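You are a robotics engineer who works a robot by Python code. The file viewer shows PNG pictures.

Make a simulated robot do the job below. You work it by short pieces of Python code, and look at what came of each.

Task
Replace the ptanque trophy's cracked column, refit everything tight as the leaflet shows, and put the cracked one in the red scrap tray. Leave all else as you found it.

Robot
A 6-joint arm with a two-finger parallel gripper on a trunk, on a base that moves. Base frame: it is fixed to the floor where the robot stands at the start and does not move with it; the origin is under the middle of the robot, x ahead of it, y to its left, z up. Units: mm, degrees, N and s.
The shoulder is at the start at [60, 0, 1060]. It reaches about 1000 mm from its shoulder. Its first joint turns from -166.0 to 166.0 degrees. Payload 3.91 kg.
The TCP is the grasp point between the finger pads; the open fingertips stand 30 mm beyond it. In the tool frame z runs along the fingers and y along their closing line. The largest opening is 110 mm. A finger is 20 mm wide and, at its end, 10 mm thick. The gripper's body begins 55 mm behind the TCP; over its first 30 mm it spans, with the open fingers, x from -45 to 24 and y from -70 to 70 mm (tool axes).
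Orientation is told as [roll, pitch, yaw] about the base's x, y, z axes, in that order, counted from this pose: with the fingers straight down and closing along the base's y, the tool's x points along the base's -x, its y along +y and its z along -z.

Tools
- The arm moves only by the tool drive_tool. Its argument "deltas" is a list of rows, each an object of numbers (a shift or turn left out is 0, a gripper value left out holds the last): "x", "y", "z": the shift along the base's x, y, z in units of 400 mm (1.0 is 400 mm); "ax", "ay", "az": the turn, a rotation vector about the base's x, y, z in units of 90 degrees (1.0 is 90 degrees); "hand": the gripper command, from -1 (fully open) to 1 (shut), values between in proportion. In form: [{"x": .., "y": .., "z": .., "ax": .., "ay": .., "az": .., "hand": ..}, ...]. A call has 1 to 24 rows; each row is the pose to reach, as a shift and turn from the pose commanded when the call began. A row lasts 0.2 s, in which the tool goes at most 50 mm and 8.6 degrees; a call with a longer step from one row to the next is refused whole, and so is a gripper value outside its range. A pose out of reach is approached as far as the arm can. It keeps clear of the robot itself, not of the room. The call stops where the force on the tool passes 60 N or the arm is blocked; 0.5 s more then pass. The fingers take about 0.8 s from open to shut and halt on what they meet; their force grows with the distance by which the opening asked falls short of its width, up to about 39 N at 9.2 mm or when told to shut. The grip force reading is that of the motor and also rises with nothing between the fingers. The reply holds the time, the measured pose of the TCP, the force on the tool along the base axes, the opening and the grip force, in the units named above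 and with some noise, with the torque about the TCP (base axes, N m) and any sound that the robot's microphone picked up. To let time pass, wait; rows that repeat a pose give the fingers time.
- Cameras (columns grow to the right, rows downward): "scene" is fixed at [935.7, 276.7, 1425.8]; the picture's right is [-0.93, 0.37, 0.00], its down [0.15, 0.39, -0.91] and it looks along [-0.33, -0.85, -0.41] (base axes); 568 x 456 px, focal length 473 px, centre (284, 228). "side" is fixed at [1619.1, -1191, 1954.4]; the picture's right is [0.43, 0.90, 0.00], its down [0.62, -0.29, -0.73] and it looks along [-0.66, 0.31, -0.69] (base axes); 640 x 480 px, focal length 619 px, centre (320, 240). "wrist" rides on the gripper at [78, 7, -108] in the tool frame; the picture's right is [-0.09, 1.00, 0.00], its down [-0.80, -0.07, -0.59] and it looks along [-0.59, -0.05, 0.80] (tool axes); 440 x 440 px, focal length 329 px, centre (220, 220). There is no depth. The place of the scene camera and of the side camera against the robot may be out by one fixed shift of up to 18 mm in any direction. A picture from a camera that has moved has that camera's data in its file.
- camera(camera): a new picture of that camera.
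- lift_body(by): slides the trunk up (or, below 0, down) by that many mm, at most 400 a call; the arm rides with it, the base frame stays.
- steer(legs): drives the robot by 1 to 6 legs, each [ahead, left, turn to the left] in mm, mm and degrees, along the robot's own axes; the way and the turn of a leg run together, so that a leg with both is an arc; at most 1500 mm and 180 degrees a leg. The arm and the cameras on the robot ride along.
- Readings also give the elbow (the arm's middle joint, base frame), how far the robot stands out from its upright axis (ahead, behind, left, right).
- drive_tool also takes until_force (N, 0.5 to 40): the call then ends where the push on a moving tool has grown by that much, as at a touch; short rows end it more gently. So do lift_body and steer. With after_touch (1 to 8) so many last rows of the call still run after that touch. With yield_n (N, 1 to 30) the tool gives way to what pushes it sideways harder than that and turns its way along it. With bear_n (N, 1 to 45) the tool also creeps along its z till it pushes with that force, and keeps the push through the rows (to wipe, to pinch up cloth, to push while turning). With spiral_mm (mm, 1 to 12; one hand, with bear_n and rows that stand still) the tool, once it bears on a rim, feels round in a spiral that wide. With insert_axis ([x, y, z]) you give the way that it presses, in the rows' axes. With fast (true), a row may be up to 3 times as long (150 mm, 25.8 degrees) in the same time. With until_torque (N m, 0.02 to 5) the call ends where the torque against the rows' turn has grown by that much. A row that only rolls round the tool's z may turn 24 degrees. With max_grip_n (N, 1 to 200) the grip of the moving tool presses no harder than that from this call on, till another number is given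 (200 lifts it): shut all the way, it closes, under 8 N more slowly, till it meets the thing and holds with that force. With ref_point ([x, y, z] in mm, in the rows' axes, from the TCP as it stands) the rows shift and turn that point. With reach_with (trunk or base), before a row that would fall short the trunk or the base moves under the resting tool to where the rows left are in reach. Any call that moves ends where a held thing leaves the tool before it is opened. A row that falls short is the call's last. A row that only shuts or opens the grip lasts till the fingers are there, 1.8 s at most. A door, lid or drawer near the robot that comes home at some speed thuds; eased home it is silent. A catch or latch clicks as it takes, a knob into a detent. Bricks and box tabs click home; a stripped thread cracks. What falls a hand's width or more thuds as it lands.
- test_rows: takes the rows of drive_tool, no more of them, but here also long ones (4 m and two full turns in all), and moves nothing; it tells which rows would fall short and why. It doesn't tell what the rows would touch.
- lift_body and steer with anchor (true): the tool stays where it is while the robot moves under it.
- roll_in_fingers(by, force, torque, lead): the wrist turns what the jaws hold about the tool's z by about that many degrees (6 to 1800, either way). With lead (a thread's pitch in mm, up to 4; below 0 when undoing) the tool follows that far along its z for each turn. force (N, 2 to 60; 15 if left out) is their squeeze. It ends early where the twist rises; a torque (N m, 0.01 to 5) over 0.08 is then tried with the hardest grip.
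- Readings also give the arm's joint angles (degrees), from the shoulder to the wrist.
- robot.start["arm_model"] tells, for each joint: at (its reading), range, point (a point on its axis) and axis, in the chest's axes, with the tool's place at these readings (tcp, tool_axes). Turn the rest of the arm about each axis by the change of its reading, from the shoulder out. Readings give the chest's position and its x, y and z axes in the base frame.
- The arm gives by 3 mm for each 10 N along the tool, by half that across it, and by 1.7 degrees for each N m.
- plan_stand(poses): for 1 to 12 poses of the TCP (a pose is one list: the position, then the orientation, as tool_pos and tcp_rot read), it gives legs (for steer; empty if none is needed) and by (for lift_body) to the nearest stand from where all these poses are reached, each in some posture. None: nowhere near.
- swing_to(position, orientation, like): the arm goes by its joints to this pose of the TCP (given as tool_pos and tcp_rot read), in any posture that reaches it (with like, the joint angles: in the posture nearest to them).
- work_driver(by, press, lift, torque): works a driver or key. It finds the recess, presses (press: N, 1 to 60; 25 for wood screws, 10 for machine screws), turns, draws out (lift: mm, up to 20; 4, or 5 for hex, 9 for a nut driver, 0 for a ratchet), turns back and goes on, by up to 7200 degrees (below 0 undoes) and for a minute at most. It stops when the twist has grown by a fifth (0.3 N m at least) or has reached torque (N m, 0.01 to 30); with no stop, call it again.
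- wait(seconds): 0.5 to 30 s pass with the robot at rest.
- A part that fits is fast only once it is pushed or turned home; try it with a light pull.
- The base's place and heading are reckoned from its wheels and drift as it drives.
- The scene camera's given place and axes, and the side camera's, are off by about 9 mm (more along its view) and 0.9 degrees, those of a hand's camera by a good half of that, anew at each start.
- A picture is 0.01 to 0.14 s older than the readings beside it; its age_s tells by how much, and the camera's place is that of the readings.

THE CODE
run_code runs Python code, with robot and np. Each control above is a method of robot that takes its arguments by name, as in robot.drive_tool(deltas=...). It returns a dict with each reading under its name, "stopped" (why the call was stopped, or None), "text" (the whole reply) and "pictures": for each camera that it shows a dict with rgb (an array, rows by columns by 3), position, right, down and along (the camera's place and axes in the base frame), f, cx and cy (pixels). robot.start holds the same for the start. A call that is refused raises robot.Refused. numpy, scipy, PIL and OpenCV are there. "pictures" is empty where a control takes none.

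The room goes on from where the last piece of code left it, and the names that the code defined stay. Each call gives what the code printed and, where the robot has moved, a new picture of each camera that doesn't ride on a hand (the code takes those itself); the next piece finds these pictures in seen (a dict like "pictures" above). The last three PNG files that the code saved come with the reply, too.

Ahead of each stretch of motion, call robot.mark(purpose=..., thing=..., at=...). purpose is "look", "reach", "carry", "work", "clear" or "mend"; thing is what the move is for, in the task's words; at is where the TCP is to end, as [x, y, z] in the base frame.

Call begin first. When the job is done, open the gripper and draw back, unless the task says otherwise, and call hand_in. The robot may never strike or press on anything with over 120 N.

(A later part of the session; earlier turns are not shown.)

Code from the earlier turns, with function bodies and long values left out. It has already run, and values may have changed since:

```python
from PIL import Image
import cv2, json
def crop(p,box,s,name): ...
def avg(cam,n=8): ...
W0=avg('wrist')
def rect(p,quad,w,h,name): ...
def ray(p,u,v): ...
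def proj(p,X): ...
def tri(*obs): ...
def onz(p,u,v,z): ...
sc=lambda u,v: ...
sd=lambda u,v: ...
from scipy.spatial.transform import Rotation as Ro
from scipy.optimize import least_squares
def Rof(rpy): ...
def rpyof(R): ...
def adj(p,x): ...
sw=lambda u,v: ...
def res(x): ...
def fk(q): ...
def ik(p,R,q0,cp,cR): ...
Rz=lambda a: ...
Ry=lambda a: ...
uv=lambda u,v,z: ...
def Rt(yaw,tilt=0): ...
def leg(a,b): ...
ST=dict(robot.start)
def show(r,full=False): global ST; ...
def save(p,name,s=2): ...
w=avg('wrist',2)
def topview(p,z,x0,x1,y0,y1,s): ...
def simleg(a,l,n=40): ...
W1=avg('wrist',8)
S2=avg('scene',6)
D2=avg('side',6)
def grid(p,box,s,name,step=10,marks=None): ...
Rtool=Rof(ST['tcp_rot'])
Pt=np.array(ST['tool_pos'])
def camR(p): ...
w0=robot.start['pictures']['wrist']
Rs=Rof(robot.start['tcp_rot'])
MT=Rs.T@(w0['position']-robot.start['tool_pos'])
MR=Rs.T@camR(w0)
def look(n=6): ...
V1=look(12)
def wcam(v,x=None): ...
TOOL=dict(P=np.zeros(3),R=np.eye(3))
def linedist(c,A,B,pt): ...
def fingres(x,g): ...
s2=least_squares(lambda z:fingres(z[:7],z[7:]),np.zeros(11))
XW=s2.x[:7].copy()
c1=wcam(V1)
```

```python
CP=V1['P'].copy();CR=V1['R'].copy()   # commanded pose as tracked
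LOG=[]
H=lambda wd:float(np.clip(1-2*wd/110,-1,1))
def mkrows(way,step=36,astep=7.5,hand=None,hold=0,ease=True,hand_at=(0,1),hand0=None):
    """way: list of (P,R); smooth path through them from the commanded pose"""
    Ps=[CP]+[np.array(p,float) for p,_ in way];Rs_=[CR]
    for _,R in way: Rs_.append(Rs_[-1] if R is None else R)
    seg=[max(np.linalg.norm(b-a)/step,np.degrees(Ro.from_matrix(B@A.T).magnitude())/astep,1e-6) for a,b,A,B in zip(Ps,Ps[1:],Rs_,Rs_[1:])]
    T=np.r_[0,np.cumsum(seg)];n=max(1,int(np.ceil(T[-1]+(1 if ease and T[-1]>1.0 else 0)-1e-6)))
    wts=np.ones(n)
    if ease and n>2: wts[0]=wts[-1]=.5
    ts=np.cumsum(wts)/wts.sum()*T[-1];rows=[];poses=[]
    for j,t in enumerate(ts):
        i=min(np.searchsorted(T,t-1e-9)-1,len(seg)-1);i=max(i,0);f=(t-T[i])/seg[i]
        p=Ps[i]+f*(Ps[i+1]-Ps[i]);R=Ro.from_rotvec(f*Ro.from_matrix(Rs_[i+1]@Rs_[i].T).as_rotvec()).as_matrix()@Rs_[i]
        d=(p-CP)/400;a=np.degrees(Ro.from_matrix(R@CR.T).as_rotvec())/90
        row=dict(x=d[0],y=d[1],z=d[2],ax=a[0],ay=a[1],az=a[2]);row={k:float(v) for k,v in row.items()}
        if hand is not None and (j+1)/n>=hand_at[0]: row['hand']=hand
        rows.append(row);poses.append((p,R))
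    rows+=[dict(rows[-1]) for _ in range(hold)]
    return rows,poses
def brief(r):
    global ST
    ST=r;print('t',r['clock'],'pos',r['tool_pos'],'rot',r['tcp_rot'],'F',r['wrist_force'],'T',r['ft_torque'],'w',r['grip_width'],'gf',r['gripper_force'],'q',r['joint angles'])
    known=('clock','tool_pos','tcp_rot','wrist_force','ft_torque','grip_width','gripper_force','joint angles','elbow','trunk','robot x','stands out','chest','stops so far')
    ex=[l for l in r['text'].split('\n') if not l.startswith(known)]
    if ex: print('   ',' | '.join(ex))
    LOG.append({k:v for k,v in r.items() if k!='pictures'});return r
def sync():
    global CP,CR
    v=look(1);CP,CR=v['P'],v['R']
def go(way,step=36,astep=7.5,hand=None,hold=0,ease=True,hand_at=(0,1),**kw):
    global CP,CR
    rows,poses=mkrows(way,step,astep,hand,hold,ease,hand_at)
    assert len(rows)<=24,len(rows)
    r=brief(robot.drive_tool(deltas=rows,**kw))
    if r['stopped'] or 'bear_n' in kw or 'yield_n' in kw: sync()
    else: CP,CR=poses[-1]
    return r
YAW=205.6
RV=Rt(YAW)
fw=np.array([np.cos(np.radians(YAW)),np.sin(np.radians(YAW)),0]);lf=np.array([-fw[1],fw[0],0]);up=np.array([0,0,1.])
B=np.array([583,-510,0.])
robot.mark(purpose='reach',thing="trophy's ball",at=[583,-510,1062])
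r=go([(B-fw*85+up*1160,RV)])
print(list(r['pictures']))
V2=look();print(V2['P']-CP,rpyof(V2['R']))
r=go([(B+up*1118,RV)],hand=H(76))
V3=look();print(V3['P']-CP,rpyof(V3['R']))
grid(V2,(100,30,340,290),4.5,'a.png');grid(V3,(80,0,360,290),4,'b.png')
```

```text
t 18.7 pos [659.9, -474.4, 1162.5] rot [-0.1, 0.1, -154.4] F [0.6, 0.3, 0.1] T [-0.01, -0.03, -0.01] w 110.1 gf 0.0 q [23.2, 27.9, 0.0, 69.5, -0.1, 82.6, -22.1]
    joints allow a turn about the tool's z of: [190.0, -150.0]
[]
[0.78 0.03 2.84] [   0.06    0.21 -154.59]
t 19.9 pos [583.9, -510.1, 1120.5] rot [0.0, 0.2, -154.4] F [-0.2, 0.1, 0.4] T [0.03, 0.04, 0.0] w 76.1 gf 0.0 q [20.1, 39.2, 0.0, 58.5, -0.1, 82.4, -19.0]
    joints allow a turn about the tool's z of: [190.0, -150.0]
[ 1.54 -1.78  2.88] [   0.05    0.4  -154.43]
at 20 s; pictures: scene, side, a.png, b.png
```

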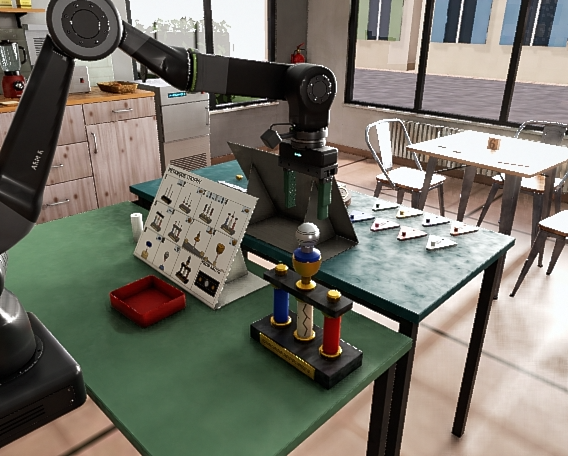

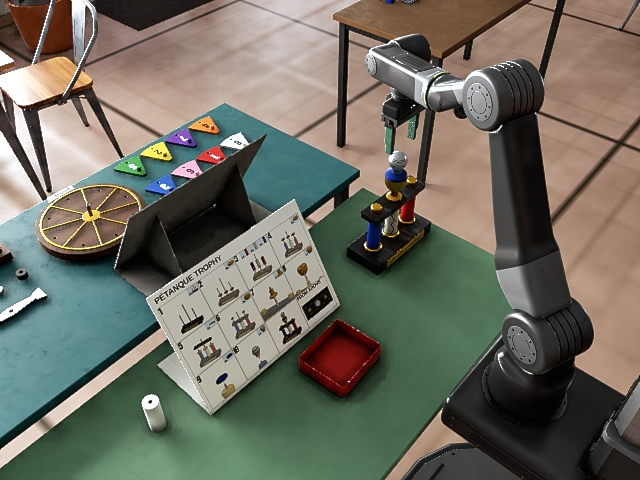

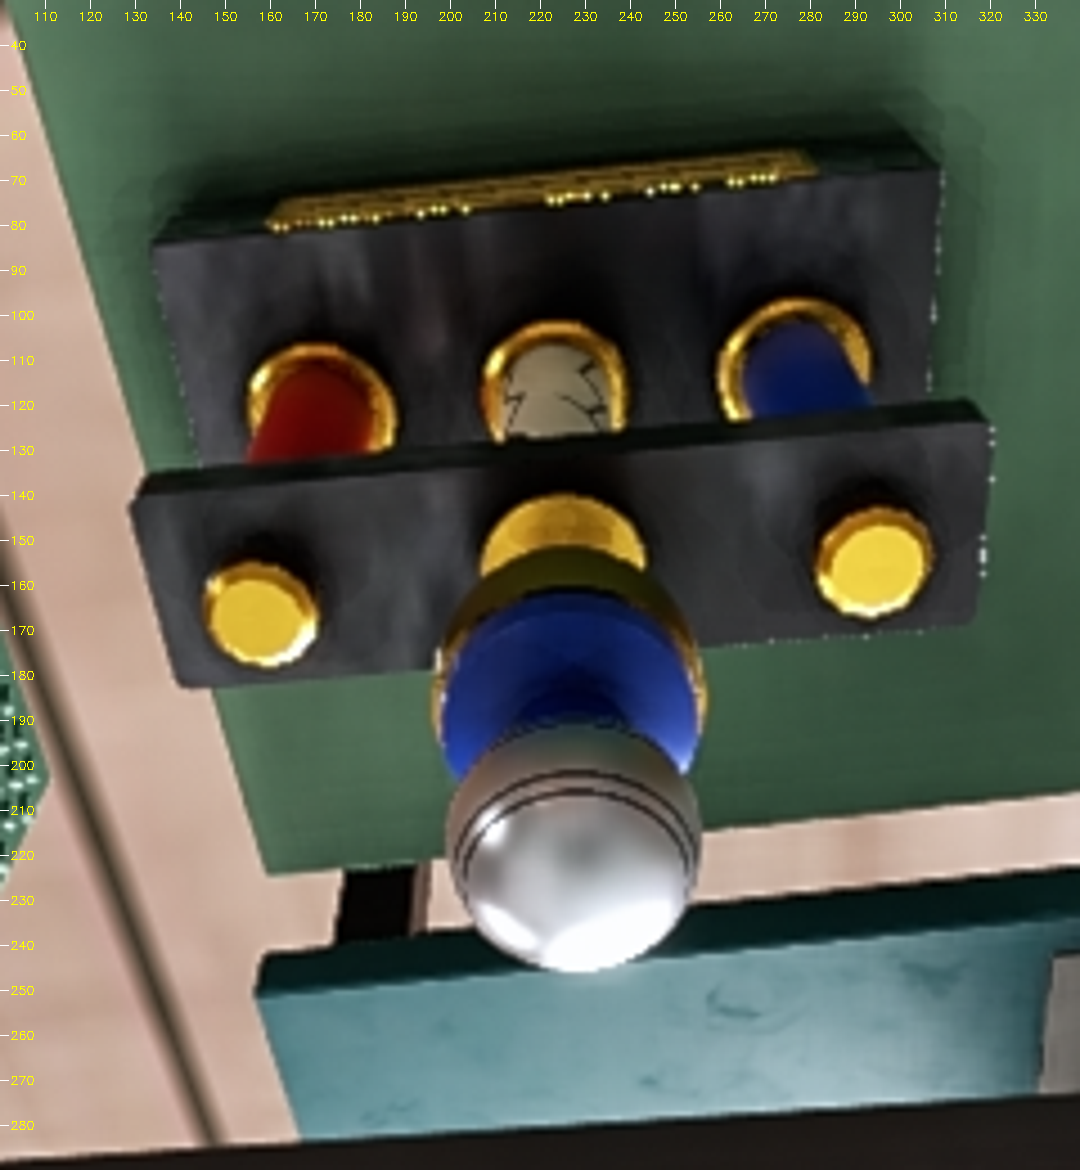

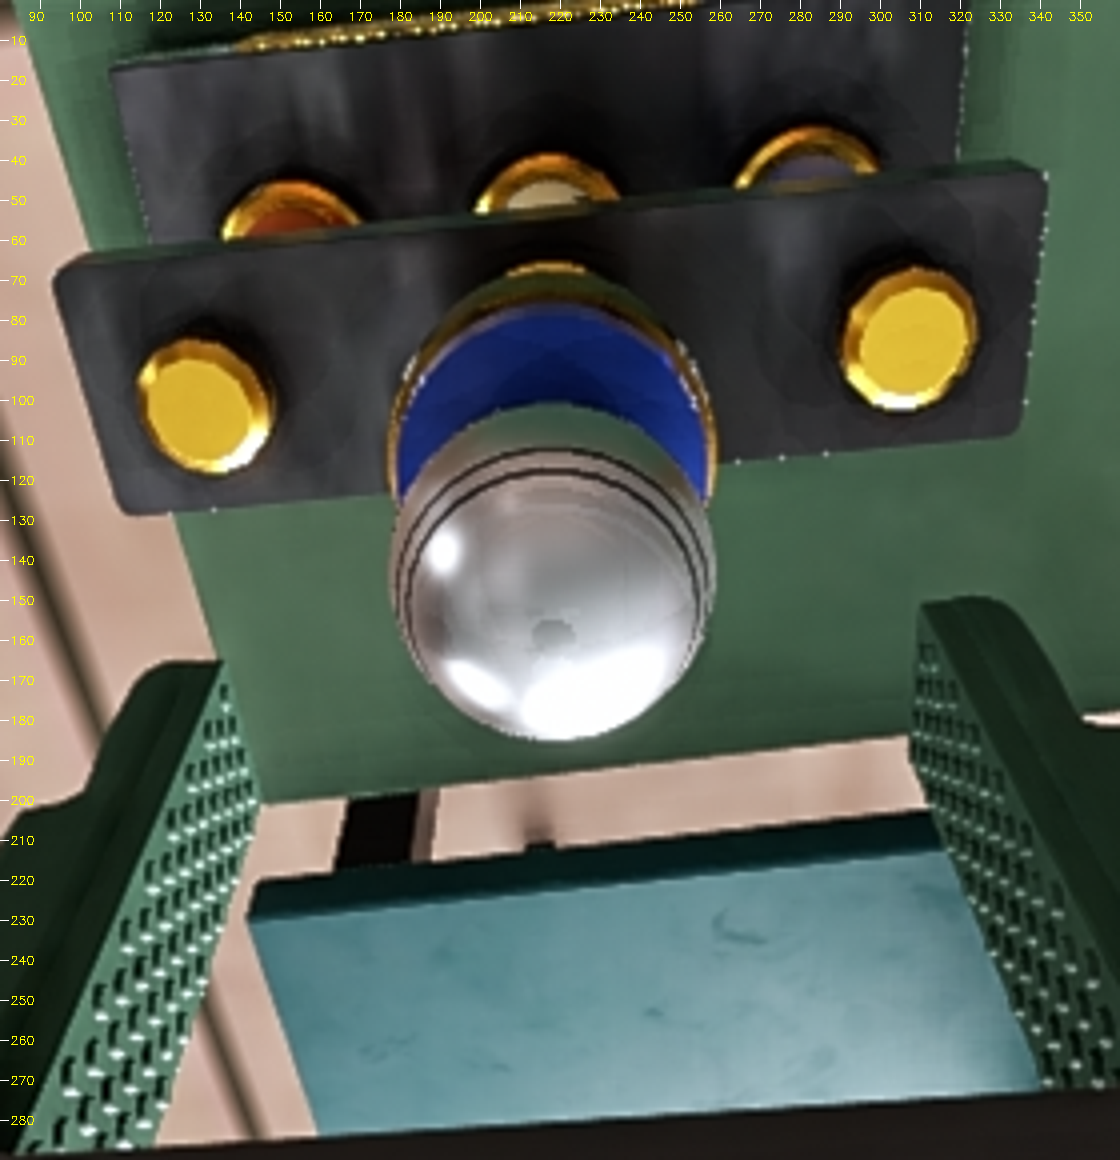

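```python
for i in range(5):
    r=robot.wait(seconds=0.5);v=look(1)
    print(r['clock'],r['tool_pos'],r['tcp_rot'],v['P'],rpyof(v['R']),r['joint angles'],r['wrist_force'],r['chest position'],r['robot x, y, heading'])
import time
for i in range(3):
    time.sleep(.3);q=robot.camera(camera='wrist');print(q['pictures']['wrist']['position'],q['pictures']['wrist']['age_s'])
```

```text
20.4 [584.2, -510.1, 1120.7] [0.0, 0.1, -154.4] [ 584.76 -511.76 1121.13] [   0.04    0.3  -154.42] [20.1, 39.1, 0.0, 58.6, -0.1, 82.3, -19.1] [-0.1, 0.3, 0.9] [1223.3, -483.0, 1060.2] [1228.4, -485.7, -153.2]
20.9 [584.2, -510.1, 1120.8] [0.0, 0.1, -154.4] [ 584.84 -511.66 1121.13] [   0.03    0.29 -154.42] [20.1, 39.1, 0.0, 58.6, -0.1, 82.3, -19.1] [-0.6, 0.1, 0.6] [1223.3, -483.0, 1060.2] [1228.4, -485.7, -153.3]
21.4 [584.2, -510.1, 1120.8] [0.0, 0.1, -154.4] [ 584.74 -511.65 1121.14] [   0.03    0.29 -154.42] [20.1, 39.1, 0.0, 58.6, -0.1, 82.3, -19.1] [0.3, -0.6, -0.3] [1223.3, -483.0, 1060.2] [1228.4, -485.7, -153.3]
21.9 [584.2, -510.1, 1120.7] [0.0, 0.1, -154.4] [ 584.75 -511.66 1121.13] [   0.04    0.3  -154.42] [20.1, 39.1, 0.0, 58.6, -0.1, 82.3, -19.1] [-0.3, -0.1, -0.5] [1223.3, -483.0, 1060.2] [1228.4, -485.7, -153.3]
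22.5 [584.2, -510.1, 1120.8] [0.0, 0.1, -154.4] [ 584.74 -511.66 1121.13] [   0.03    0.29 -154.42] [20.1, 39.1, 0.0, 58.6, -0.1, 82.3, -19.1] [-1.0, -0.4, -0.2] [1223.3, -483.0, 1060.2] [1228.4, -485.7, -153.3]
[ 657.4 -484.3 1229.8] 0.119
[ 657.4 -484.3 1229.8] 0.119
[ 657.4 -484.3 1229.8] 0.119
at 22 s; pictures: scene, side
```

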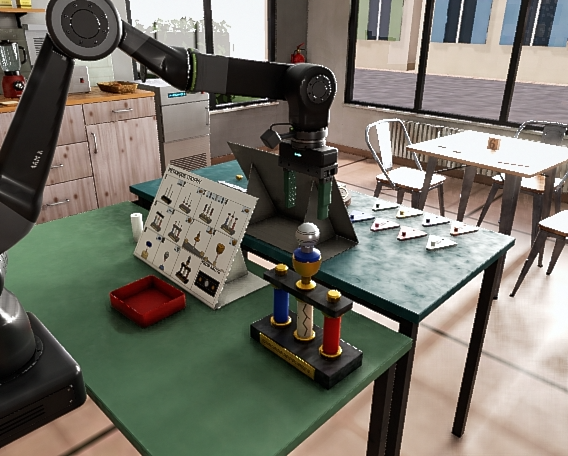

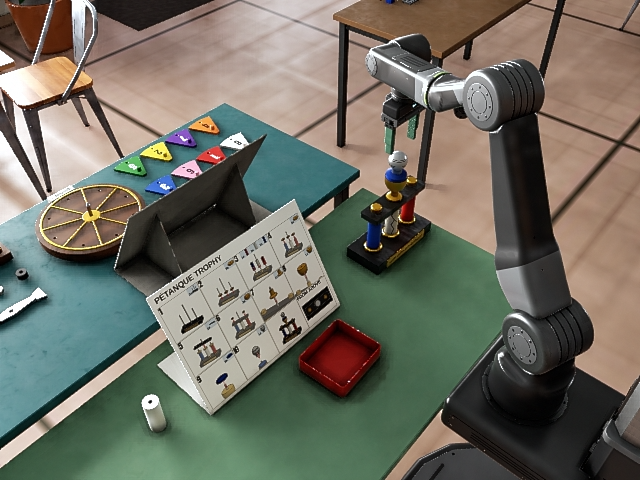

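```python
from scipy.ndimage import map_coordinates,gaussian_filter
def samp(img,q):
    return np.stack([map_coordinates(img[...,k].astype(float),[q[...,1]-.5,q[...,0]-.5],order=3,mode='nearest') for k in range(3)],-1)
def edges(img,q,nrm,rng=2.5,wt=None):
    t=np.arange(-rng-.5,rng+.51,.125);Q=q[:,None,:]+t[None,:,None]*nrm[:,None,:];I=samp(img,Q)
    d=I[:,8:]-I[:,:-8];g=np.linalg.norm(d,axis=-1) if wt is None else d@np.array(wt,float);tt=t[4:-4]
    k=g.argmax(1);ok=(k>0)&(k<len(tt)-1)
    return q+tt[k][:,None]*nrm,np.where(ok,g.max(1),0)
def circ(C,r,n=72,axis=(0,0,1)):
    a=np.array(axis,float);a/=np.linalg.norm(a);e1=fw-a*(fw@a)
    if np.linalg.norm(e1)<.1: e1=up-a*(up@a)
    e1/=np.linalg.norm(e1);e2=np.cross(a,e1);t=np.arange(n)*2*np.pi/n
    return np.array(C)+r*(np.cos(t)[:,None]*e1+np.sin(t)[:,None]*e2)
def sph(c,C,r,n=72):
    d=np.array(C)-c['position'];L=np.linalg.norm(d);return circ(np.array(C)-d/L*r*r/L,r*np.sqrt(1-r*r/L/L),n,d)
def normals(q):
    t=np.roll(q,-1,0)-np.roll(q,1,0);nr=np.stack([t[:,1],-t[:,0]],1);nr/=np.linalg.norm(nr,axis=1)[:,None]
    return nr*np.sign(((q-q.mean(0))*nr).sum())
def fitc(c,fun,x0,mask=None,rngs=(3,2,1.5),thr=15,wt=None,prior=None):
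    x=np.array(x0,float)
    for rng in rngs:
        q=proj(c,fun(x));nr=normals(q);e,g=edges(c['rgb'],q,nr,rng,wt);ok=(g>thr)&(q[:,0]>2)&(q[:,1]>2)
        if mask is not None: ok&=mask(q)
        f=lambda y:np.r_[((proj(c,fun(y))-e)*nr).sum(1)[ok],[] if prior is None else prior(y)]
        s=least_squares(f,x,loss='cauchy',f_scale=.35);x=s.x
    return x,e[ok],float(np.median(np.abs(s.fun)))
def fball(c,C,r=24,mask=None):
    x,e,m=fitc(c,lambda x:sph(c,x,r),C,mask);return x,e,m
views=[V1,V2,V3];E=[]
for v,p0,rp in zip(views,[(182,272),(227.4,217.6),(218.3,143)],[20.5,28.2,41]):
    c_=wcam(v);o,d=ray(c_,*p0);x,e,m=fball(c_,o+d*24*329/rp/(d@c_['along']),mask=(lambda q:q[:,1]<281));print(x,len(e),m,proj(c_,x));E.append((x,e))
print(tri(*[(wcam(v),proj(wcam(v),x)) for v,(x,e) in zip(views,E)]))
NU={}
for n,ps in dict(R=[(136.3,223.5),(158,167),(130.5,103)],B=[(240.3,217),(294,156),(307,85.5)]).items():
    ob=[]
    for v,p0 in zip(views,ps):
        c_=wcam(v);X=onz(c_,*p0,941);x,e,m=fitc(c_,lambda x:circ([x[0],x[1],941],x[2]),[X[0],X[1],10.3],rngs=(1.5,1.2));print(n,x,m);ob.append((c_,proj(c_,[x[0],x[1],941])))
    NU[n]=ob;print(tri(*ob))
grid(V3,(100,50,340,200),5,'a.png',marks=E[2][1])
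```

```text
[ 578.55 -510.36 1038.51] 42 0.2662240111575406 [181.65 271.88]
[ 578.96 -509.91 1041.53] 65 0.22201739502627024 [227.67 217.3 ]
[ 578.81 -511.4  1041.23] 68 0.23476204480819668 [218.06 144.04]
(array([ 576.7 , -511.32, 1037.04]), [0.6, 0.6, 0.9])
R [ 548.9  -443.22   11.22] 0.167697538728413
R [ 547.81 -442.14   10.6 ] 0.14014366155377897
R [ 546.98 -444.19   10.59] 0.14464733808820845
(array([ 544.81, -442.91,  935.66]), [0.3, 0.8, 0.6])
B [ 613.3  -577.45   11.53] 0.11673923812657241
B [ 612.53 -577.57   10.9 ] 0.12253457650091223
B [ 612.27 -578.72   10.65] 0.19172934050508905
(array([ 611.91, -578.64,  939.01]), [0.5, 0.3, 0.7])
at 22 s; pictures: a.png
```

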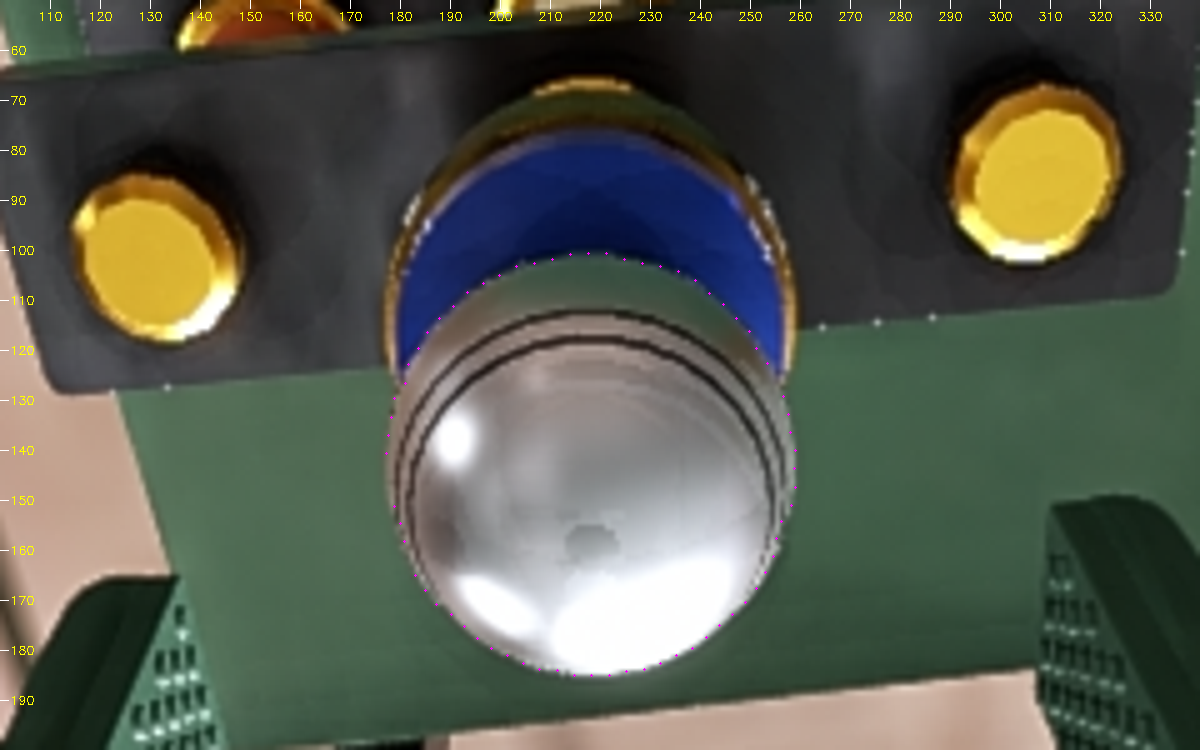

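```python
dB=E[2][0]-V3['P'];print(dB)
go([(CP+[dB[0],dB[1],-25],None),(CP+[dB[0],dB[1],dB[2]+14],None)],step=25,hand=H(60))
V4=look();c_=wcam(V4)
x,e,m=fball(c_,E[2][0]);print(x,len(e),m,'in tool',V4['R'].T@(x-V4['P']),V4['P']-CP)
grid(V4,(60,0,380,290),3.5,'a.png',marks=e)
```

```text
[ -5.73   0.38 -79.66]
t 23.7 pos [578.0, -510.3, 1052.9] rot [0.0, 0.2, -154.4] F [-0.7, -0.3, 0.5] T [-0.04, -0.02, 0.0] w 60.1 gf 0.0 q [20.2, 43.1, 0.0, 63.3, 0.0, 73.7, -19.1]
    joints allow a turn about the tool's z of: [190.0, -150.0]
[ 576.58 -510.52 1038.24] 57 0.2950841509290494 in tool [-1.46  0.17 12.99] [ 0.47 -0.13 -1.1 ]
at 24 s; pictures: scene, side, a.png
```

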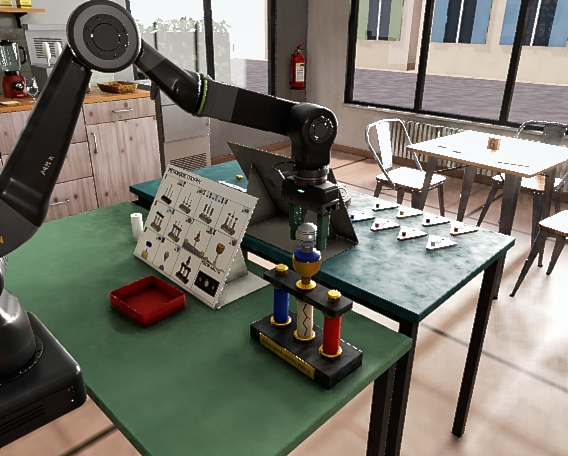

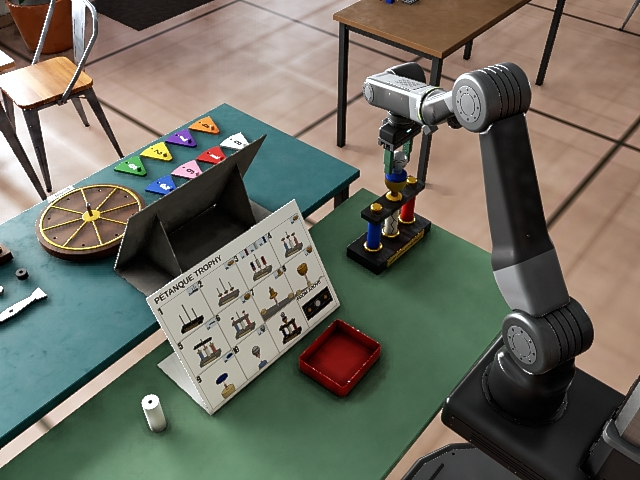

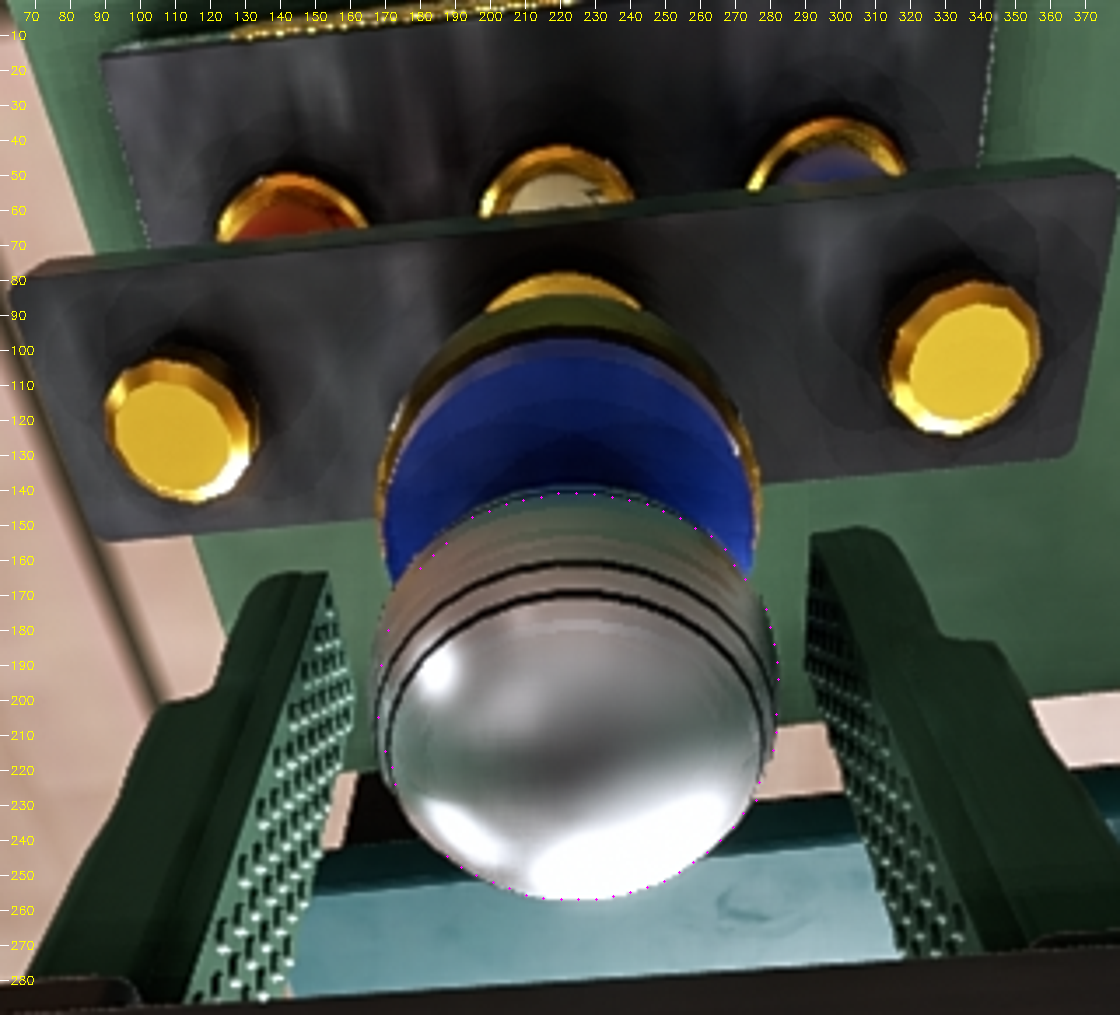

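```python
def roll(deg,hand=None,dz=0,astep=20,hold=0,dxy=(0,0,0),**kw):
    return go([(CP+up*dz+np.array(dxy),Rz(deg)@CR)],astep=astep,hand=hand,hold=hold,**kw)
robot.mark(purpose='reach',thing="trophy's ball",at=CP.tolist())
r=roll(-90)
V5=look();c_=wcam(V5)
x5,e,m=fball(c_,x);print(x5,len(e),m,'in tool',V5['R'].T@(x5-V5['P']),V5['P']-CP,rpyof(V5['R']))
grid(V5,(60,0,380,290),3.5,'a.png',marks=e)
```

```text
t 25.4 pos [577.7, -508.8, 1052.2] rot [-0.1, -0.3, 115.8] F [0.0, 0.8, 0.3] T [0.0, 0.03, 0.01] w 60.1 gf 0.0 q [20.1, 43.1, 0.0, 63.3, -0.4, 73.7, 70.7]
    joints allow a turn about the tool's z of: [100.0, -240.0]
[ 576.47 -510.37 1037.84] 24 0.5420700467936745 in tool [-0.43  1.34 15.06] [ 0.57 -0.6   0.56] [ -0.12  -0.11 115.76]
at 25 s; pictures: scene, side, a.png
```

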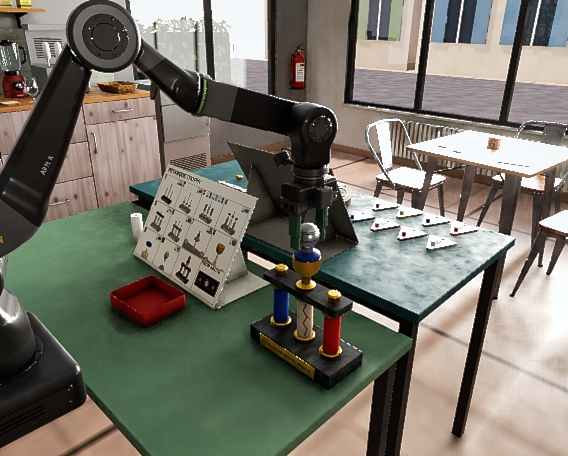

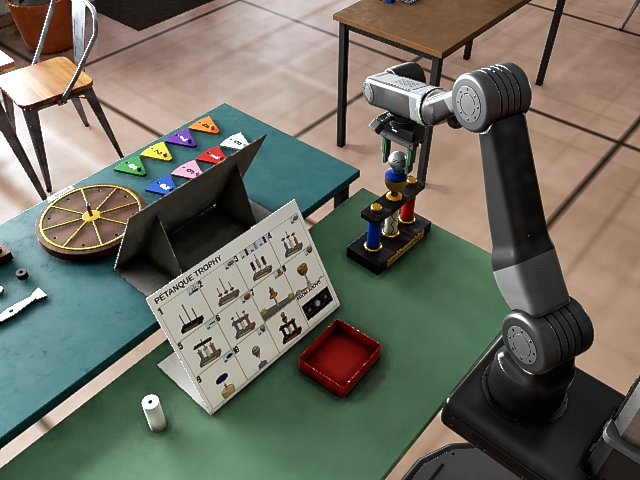

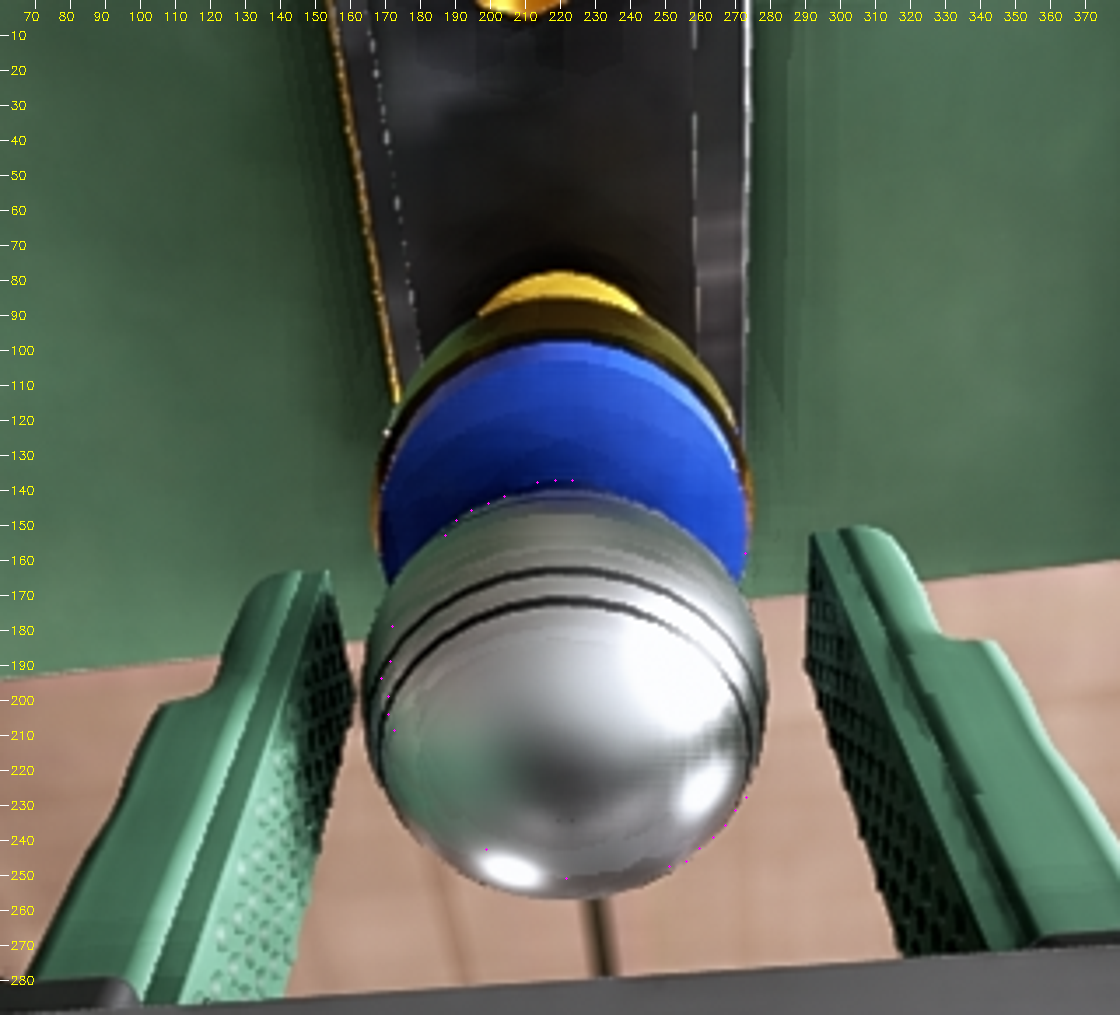

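```python
for v,(p,r_) in zip([V1,V2,V3,V4,V5],[([786.7,-476.6,1212.7],[-0.1,0,-153.6]),([659.9,-474.4,1162.5],[-0.1,0.1,-154.4]),([583.9,-510.1,1120.5],[0,0.2,-154.4]),([578.0,-510.3,1052.9],[0,0.2,-154.4]),([577.7,-508.8,1052.2],[-0.1,-0.3,115.8])]):
    v['Pc'],v['Rc']=v['P'],v['R'];v['Pt'],v['Rt']=np.array(p),Rof(r_)
views=[V1,V2,V3,V4,V5];OB=[{} for _ in views]
for i,(v,p0,rp) in enumerate(zip(views,[(181.7,271.9),(227.6,217.3),(218.1,144),(224.8,198.5),(221.9,198.5)],[20.5,28.2,41,57.6,57.6])):
    c_=wcam(v);o,d=ray(c_,*p0);x,e,m=fball(c_,o+d*24*329/rp/(d@c_['along'])**.5,mask=(lambda q:q[:,1]<281));OB[i]['ball']=proj(c_,x);OB[i]['ang']=24/np.linalg.norm(x-c_['position']);print(i,proj(c_,x),len(e),m)
for n,ps in dict(R=[(136.3,223.5),(158,167),(130.5,103),(112,124)],B=[(240.3,217),(294,156),(307,85.5),(335,103.5)]).items():
    for i,p0 in enumerate(ps):
        c_=wcam(views[i]);X=onz(c_,*p0,940);x,e,m=fitc(c_,lambda x:circ([x[0],x[1],940],x[2]),[X[0],X[1],10.6],rngs=(1.5,1.2));OB[i]['nut'+n]=proj(c_,[x[0],x[1],940]);print(n,i,x,m,OB[i]['nut'+n])
OB[0].update(tc=(143.6,250.6),bfr=(120.3,146.9),bfl=(260.7,136.8),bbl=(260.6,192.6))
OB[1].update(tc=(159.6,224.6),bfr=(133.5,83.5),bfl=(309.3,67.2))
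OB[2].update(tc=(145.3,201.2),bfr=(107.2,17.6))
OB[3].update(bfr=(89.0,17.0))
def doBA(key,sp,sr):
    nm=['ball','nutR','nutB','tc','bfr','bfl']
    X0=[[577,-510,1039],[546,-443,939],[611,-578,939],[319,-480,758],[577,-380,795],[680,-595,795]]
    def un(z):
        x=z[:7];g=z[7:11];dv=z[11:41].reshape(5,6);X=dict(zip(nm,z[41:59].reshape(-1,3)));return x,g,dv,X,z[59]
    def f(z):
        x,g,dv,X,rb=un(z);r=fingres(x,g)
        for v,o,d in zip(views,OB,dv):
            c_=wcam(dict(P=v['P'+key]+d[:3],R=Ro.from_rotvec(np.radians(d[3:])).as_matrix()@v['R'+key]),x)
            for n in nm:
                if n in o: r+=list((proj(c_,X[n])-o[n])/(.3 if n[:3] in('nut','bal') else .6))
            r.append((rb/np.linalg.norm(X['ball']-c_['position'])-o['ang'])*329/.3)
            r+=list(d[:3]/sp)+list(d[3:]/sr)
        r+=list(((X['nutR']+X['nutB'])/2-X['ball'])[:2]/.4)+[(X['nutR']-X['nutB'])[2]/.3,(X['bfr']-X['bfl'])[2]/.3]
        return np.array(r)
    s=least_squares(f,np.r_[XW,np.zeros(34),np.ravel(X0),24]);x,g,dv,X,rb=un(s.x)
    print(key,'cost',s.cost,'x',x,'g',g,'rb',rb);print(dv);print(X);return x,dv,X
ba=doBA('t',.5,.08);bb=doBA('c',.5,.08)
```

```text
0 [181.67 271.9 ] 42 0.24357885327779674
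1 [227.67 217.33] 65 0.21265352147270877
2 [218.08 144.05] 68 0.21831627342052612
3 [223.93 198.56] 66 0.23346264414953188
4 [221.18 199.17] 68 0.1335179138732553
R 0 [ 548.05 -443.25   11.29] 0.1736786817443587 [135.81 224.16]
R 1 [ 547.22 -442.11   10.66] 0.14699996377771424 [157.04 167.7 ]
R 2 [ 546.62 -444.05   10.63] 0.14416037434711565 [129.71 102.8 ]
R 3 [ 546.65 -441.97   10.54] 0.15819259587543621 [109.42 125.09]
B 0 [ 612.62 -577.81   11.57] 0.13475763282251224 [240.65 217.56]
B 1 [ 611.6  -578.17   11.34] 0.1386870969802487 [294.9  156.78]
B 2 [ 612.12 -579.07   10.7 ] 0.20814842290468544 [308.37  85.85]
B 3 [ 611.67 -576.69   10.64] 0.17039543623292205 [336.94 104.04]
t cost 17.85694491910088 x [-3.07 -3.15  4.36 -0.51 -0.07 -0.19  0.37] g [-0.24  0.46 -0.02 -1.54] rb 23.686171989119522
[[-0.08 -0.13  0.22 -0.02 -0.    0.03]
 [-0.19  0.5  -0.43  0.05  0.05  0.01]
 [ 0.4  -0.13  0.11  0.01 -0.04 -0.02]
 [-0.06 -0.04 -0.34 -0.01  0.02 -0.03]
 [-0.07 -0.2   0.44 -0.   -0.   -0.  ]]
{'ball': array([ 579.33, -509.53, 1043.3 ]), 'nutR': array([ 546.99, -442.52,  942.88]), 'nutB': array([ 611.85, -576.52,  942.92]), 'tc': array([ 321.83, -474.91,  753.46]), 'bfr': array([ 574.42, -378.81,  789.39]), 'bfl': array([ 678.6, -594.2,  789.4])}
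c cost 23.365702132795292 x [-3.07 -3.09  4.87 -0.48 -0.2  -0.18 -0.03] g [-0.23  0.51 -0.05 -1.3 ] rb 23.854445054959516
[[-0.01 -0.05  0.39  0.   -0.    0.01]
 [ 0.04 -0.2  -0.55  0.02  0.05  0.06]
 [-0.11  1.17 -0.24  0.02 -0.01 -0.05]
 [ 0.2  -0.74  0.4  -0.    0.01 -0.02]
 [-0.12 -0.19 -0.01 -0.    0.   -0.  ]]
{'ball': array([ 578.99, -509.89, 1041.74]), 'nutR': array([ 546.7 , -442.24,  940.49]), 'nutB': array([ 611.81, -577.63,  940.57]), 'tc': array([ 319.75, -474.55,  749.64]), 'bfr': array([ 575.16, -378.34,  787.1 ]), 'bfl': array([ 679.61, -595.57,  787.12])}
at 25 s; pictures: none, as the robot has not moved
```

```python
XW=ba[0].copy()
def look(n=6):
    ps=[robot.camera(camera='wrist')['pictures']['wrist'] for _ in range(n)]
    p=ps[-1];Rc=camR(p)@MR.T
    return dict(rgb=np.clip(np.mean([q['rgb'].astype(float) for q in ps],0),0,255).astype(np.uint8),P=np.array(ST['tool_pos'],float),R=Rof(ST['tcp_rot']),Pc=p['position']-Rc@MT,Rc=Rc,CP=CP.copy(),CR=CR.copy(),w=ST['grip_width'])
for v in views: v['P'],v['R']=v['Pt'],v['Rt']
def sync():
    global CP,CR
    CP,CR=np.array(ST['tool_pos'],float),Rof(ST['tcp_rot'])
def grip(hand,n=None,hold=0):
    kw={} if n is None else dict(max_grip_n=n)
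    r=brief(robot.drive_tool(deltas=[{'hand':float(hand)}]*(1+hold),**kw))
    if r['stopped']: sync()
    return r
AX=np.array([579.3,-509.5,0])
go([(CP+[1.5,-0.4,0],None)])
grip(1,30,hold=2)
robot.mark(purpose='work',thing="trophy's ball (unscrew)",at=CP.tolist())
r=roll(4,astep=2,ease=False)
```

```text
t 26.0 pos [581.0, -508.8, 1052.1] rot [-0.2, -0.2, 115.7] F [0.7, 0.2, 0.5] T [0.04, 0.01, 0.01] w 60.1 gf 0.2 q [20.2, 43.0, 0.0, 63.5, -0.3, 73.6, 70.8]
    joints allow a turn about the tool's z of: [100.0, -240.0]
t 27.6 pos [580.7, -508.6, 1052.2] rot [-0.4, -0.2, 115.7] F [1.6, 0.6, -0.2] T [-0.02, 0.22, 0.03] w 46.3 gf 26.9 q [20.2, 43.1, 0.0, 63.3, -0.3, 73.9, 70.7]
    mean force: [0.68, 0.34, 0.13] | joints allow a turn about the tool's z of: [100.0, -240.0]
t 28.3 pos [580.7, -508.7, 1052.3] rot [-0.4, -0.2, 119.3] F [0.9, 2.9, 1.7] T [-0.02, 0.17, -0.11] w 46.3 gf 26.1 q [20.1, 43.1, 0.0, 63.3, -0.3, 73.8, 67.1]
    joints allow a turn about the tool's z of: [100.0, -240.0]
at 28 s; pictures: scene, side
```

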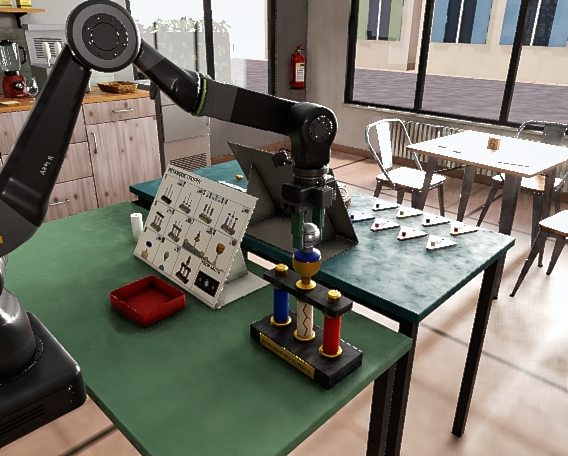

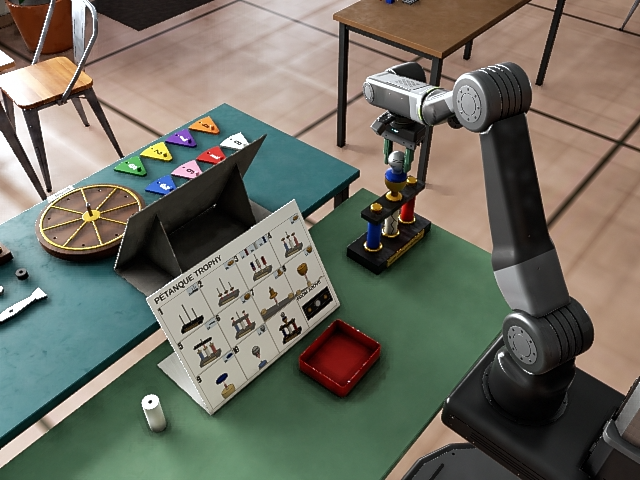

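```python
V6=look(3)
r=roll(110,hold=2,dz=0.3)
V7=look(3)
Image.fromarray(np.hstack([V6['rgb'],V7['rgb']])).resize((1320,660)).save('a.png')
```

```text
t 30.1 pos [580.8, -509.0, 1052.6] rot [-0.3, -0.1, -130.1] F [-2.4, 3.4, 2.3] T [-0.12, -0.19, 0.02] w 46.3 gf 27.1 q [20.1, 42.7, 0.0, 63.8, -0.2, 73.1, -43.4]
    mean force: [-1.01, 3.32, 2.34] | joints allow a turn about the tool's z of: [210.0, -130.0]
at 30 s; pictures: scene, side, a.png
```

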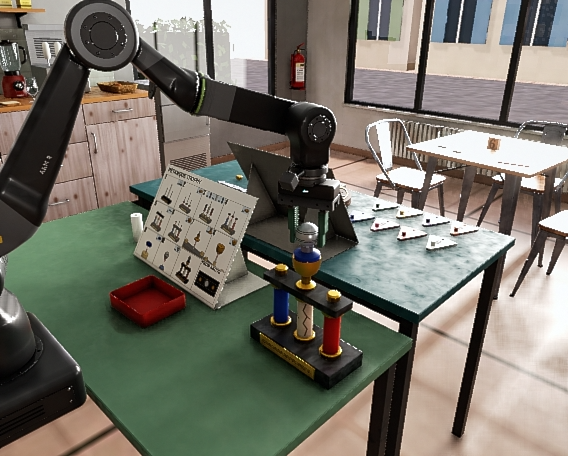

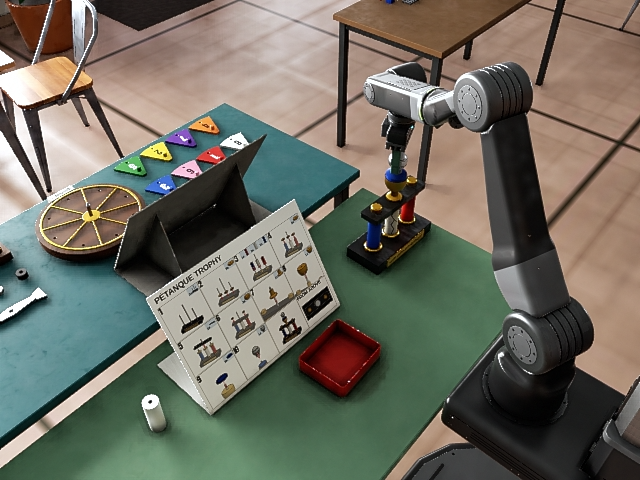

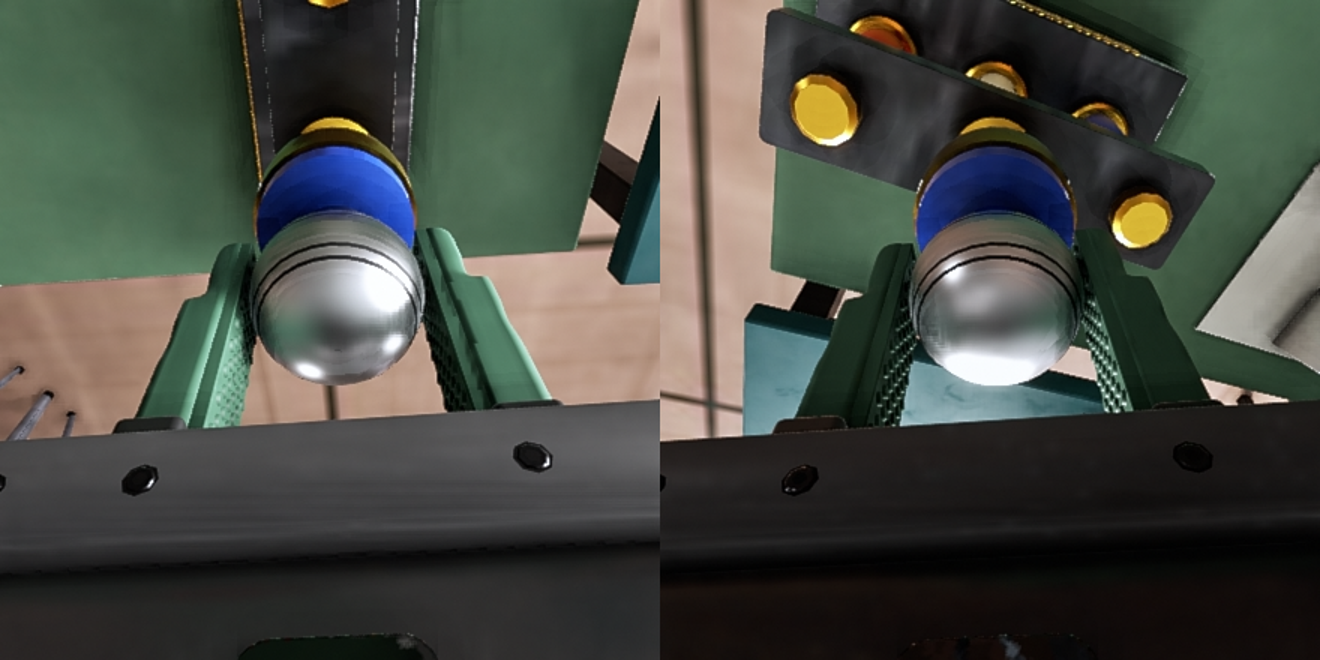

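```python
r=brief(robot.roll_in_fingers(by=-1080,force=15,lead=-1.5));sync()
V8=look(4)
Image.fromarray(V8['rgb']).resize((880,880)).save('a.png')
grid(avg('scene',4),(265,170,355,310),7,'b.png')
```

```text
t 92.8 pos [580.7, -510.0, 1058.1] rot [0.2, -0.6, -20.6] F [-0.2, 0.3, 0.2] T [0.04, -0.05, 0.02] w 70.8 gf 0.1 q [20.3, 43.0, 0.0, 62.7, 0.2, 74.9, -153.2]
    mean force: [0.11, 0.1, -0.37] | fingers rolled: -830.0 | strokes: 6
at 93 s; pictures: scene, side, a.png, b.png
```

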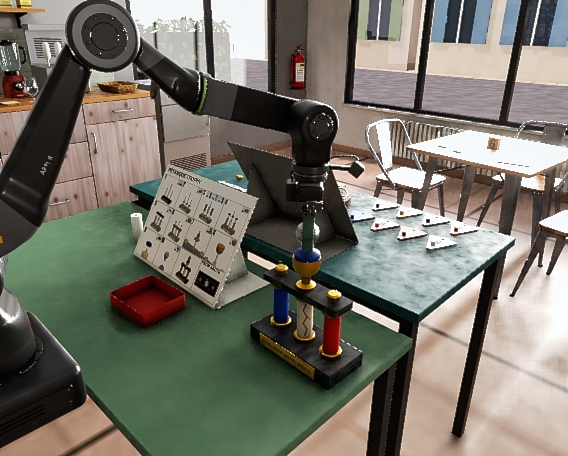

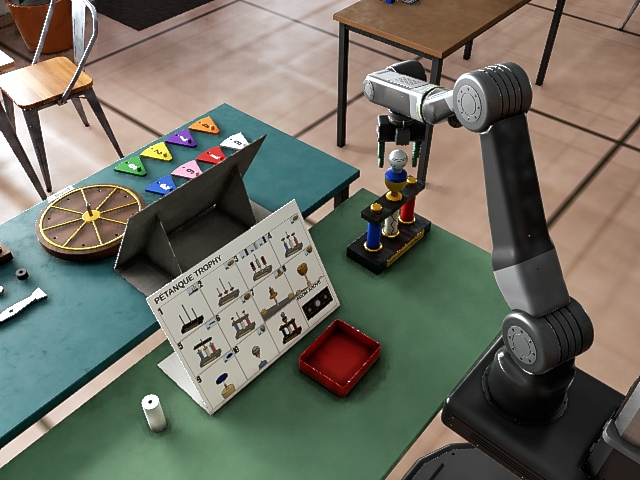

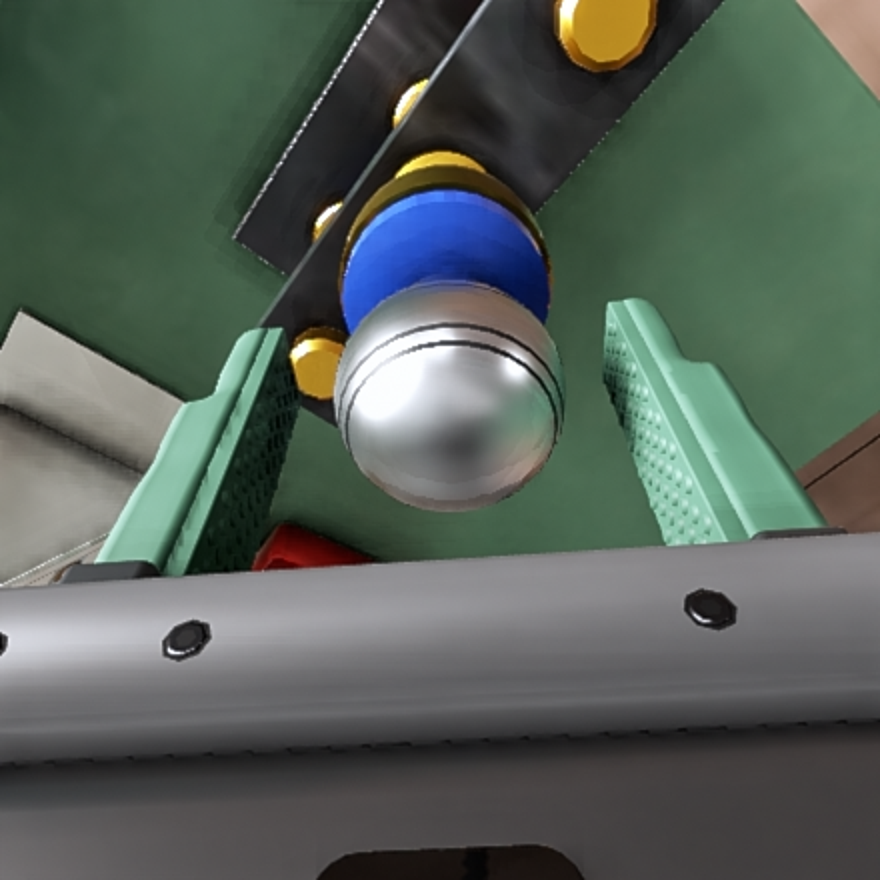

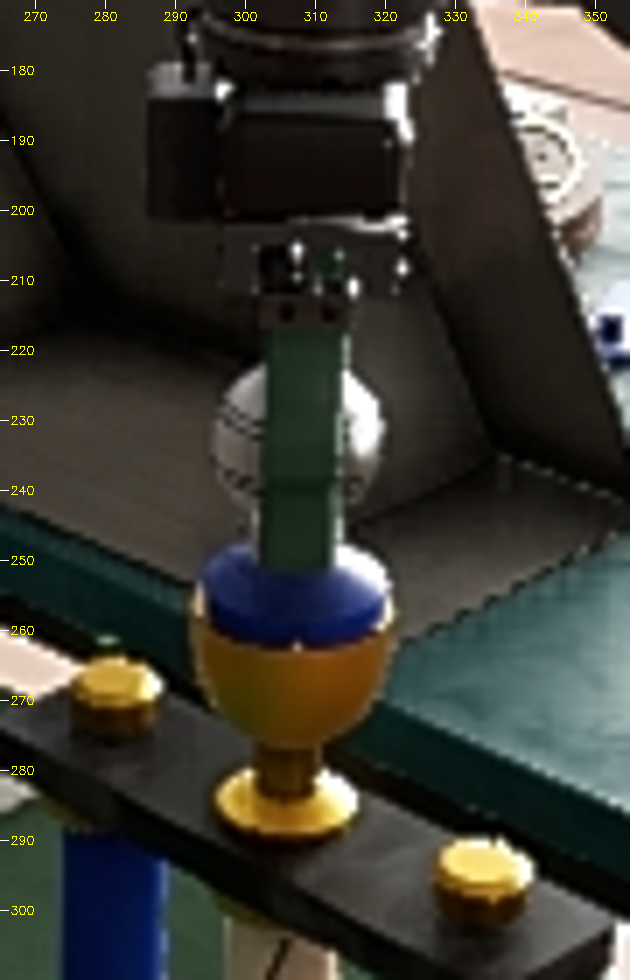

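```python
print(r['text'],r['stopped'])
RB=23.7
def ballin(v,p0=(224,198.5),rp=57.3):
    c_=wcam(v);o,d=ray(c_,*p0);x,e,m=fitc(c_,lambda x:sph(c_,x,RB),o+d*RB*329/rp);return x,v['R'].T@(x-v['P']),len(e),m
for v in (V4,V5,V6,V7,V8): print(ballin(v))
S3=avg('side',4)
Image.fromarray(np.hstack([grid(D2,(375,140,420,200),12,None,5),grid(S3,(375,140,420,200),12,None,5)])).save('a.png')
```

```text
clock: 92.8
tool_pos: [580.7, -510.0, 1058.1]
tcp_rot: [0.2, -0.6, -20.6]
wrist_force: [-0.2, 0.3, 0.2]
mean force: [0.11, 0.1, -0.37]
ft_torque: [0.04, -0.05, 0.02]
grip_width: 70.8
gripper_force: 0.1
joint angles: [20.3, 43.0, 0.0, 62.7, 0.2, 74.9, -153.2]
elbow: [917.3, -538.2, 1409.6]
trunk travel left (down, up): [-475.0, 65.0]
robot x, y, heading: [1228.4, -485.8, -153.3]
stands out: [663.0, 280.0, 280.0, 354.0]
chest position: [1223.2, -483.0, 1060.2]
chest axes: [[-0.8945, -0.447, -0.0014], [0.447, -0.8945, 0.0008], [-0.0016, 0.0001, 1.0]]
stops so far: 1
fingers rolled: -830.0
strokes: 6 None
(array([ 579.57, -509.39, 1044.03]), array([ 1.78, -0.14,  8.87]), 65, 0.21319648916302258)
(array([ 579.2 , -508.85, 1042.06]), array([ 0.75, -1.31, 10.14]), 68, 0.18874140808944767)
(array([ 581.09, -509.25, 1042.15]), array([ 0.7 , -0.  , 10.15]), 69, 0.22135020287399748)
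(array([ 581.17, -508.53, 1042.55]), array([ 0.62,  0.03, 10.05]), 67, 0.2423170154730234)
(array([ 580.68, -509.72, 1046.85]), array([ 0.24,  0.21, 11.24]), 65, 0.21556990836815848)
at 93 s; pictures: a.png
```

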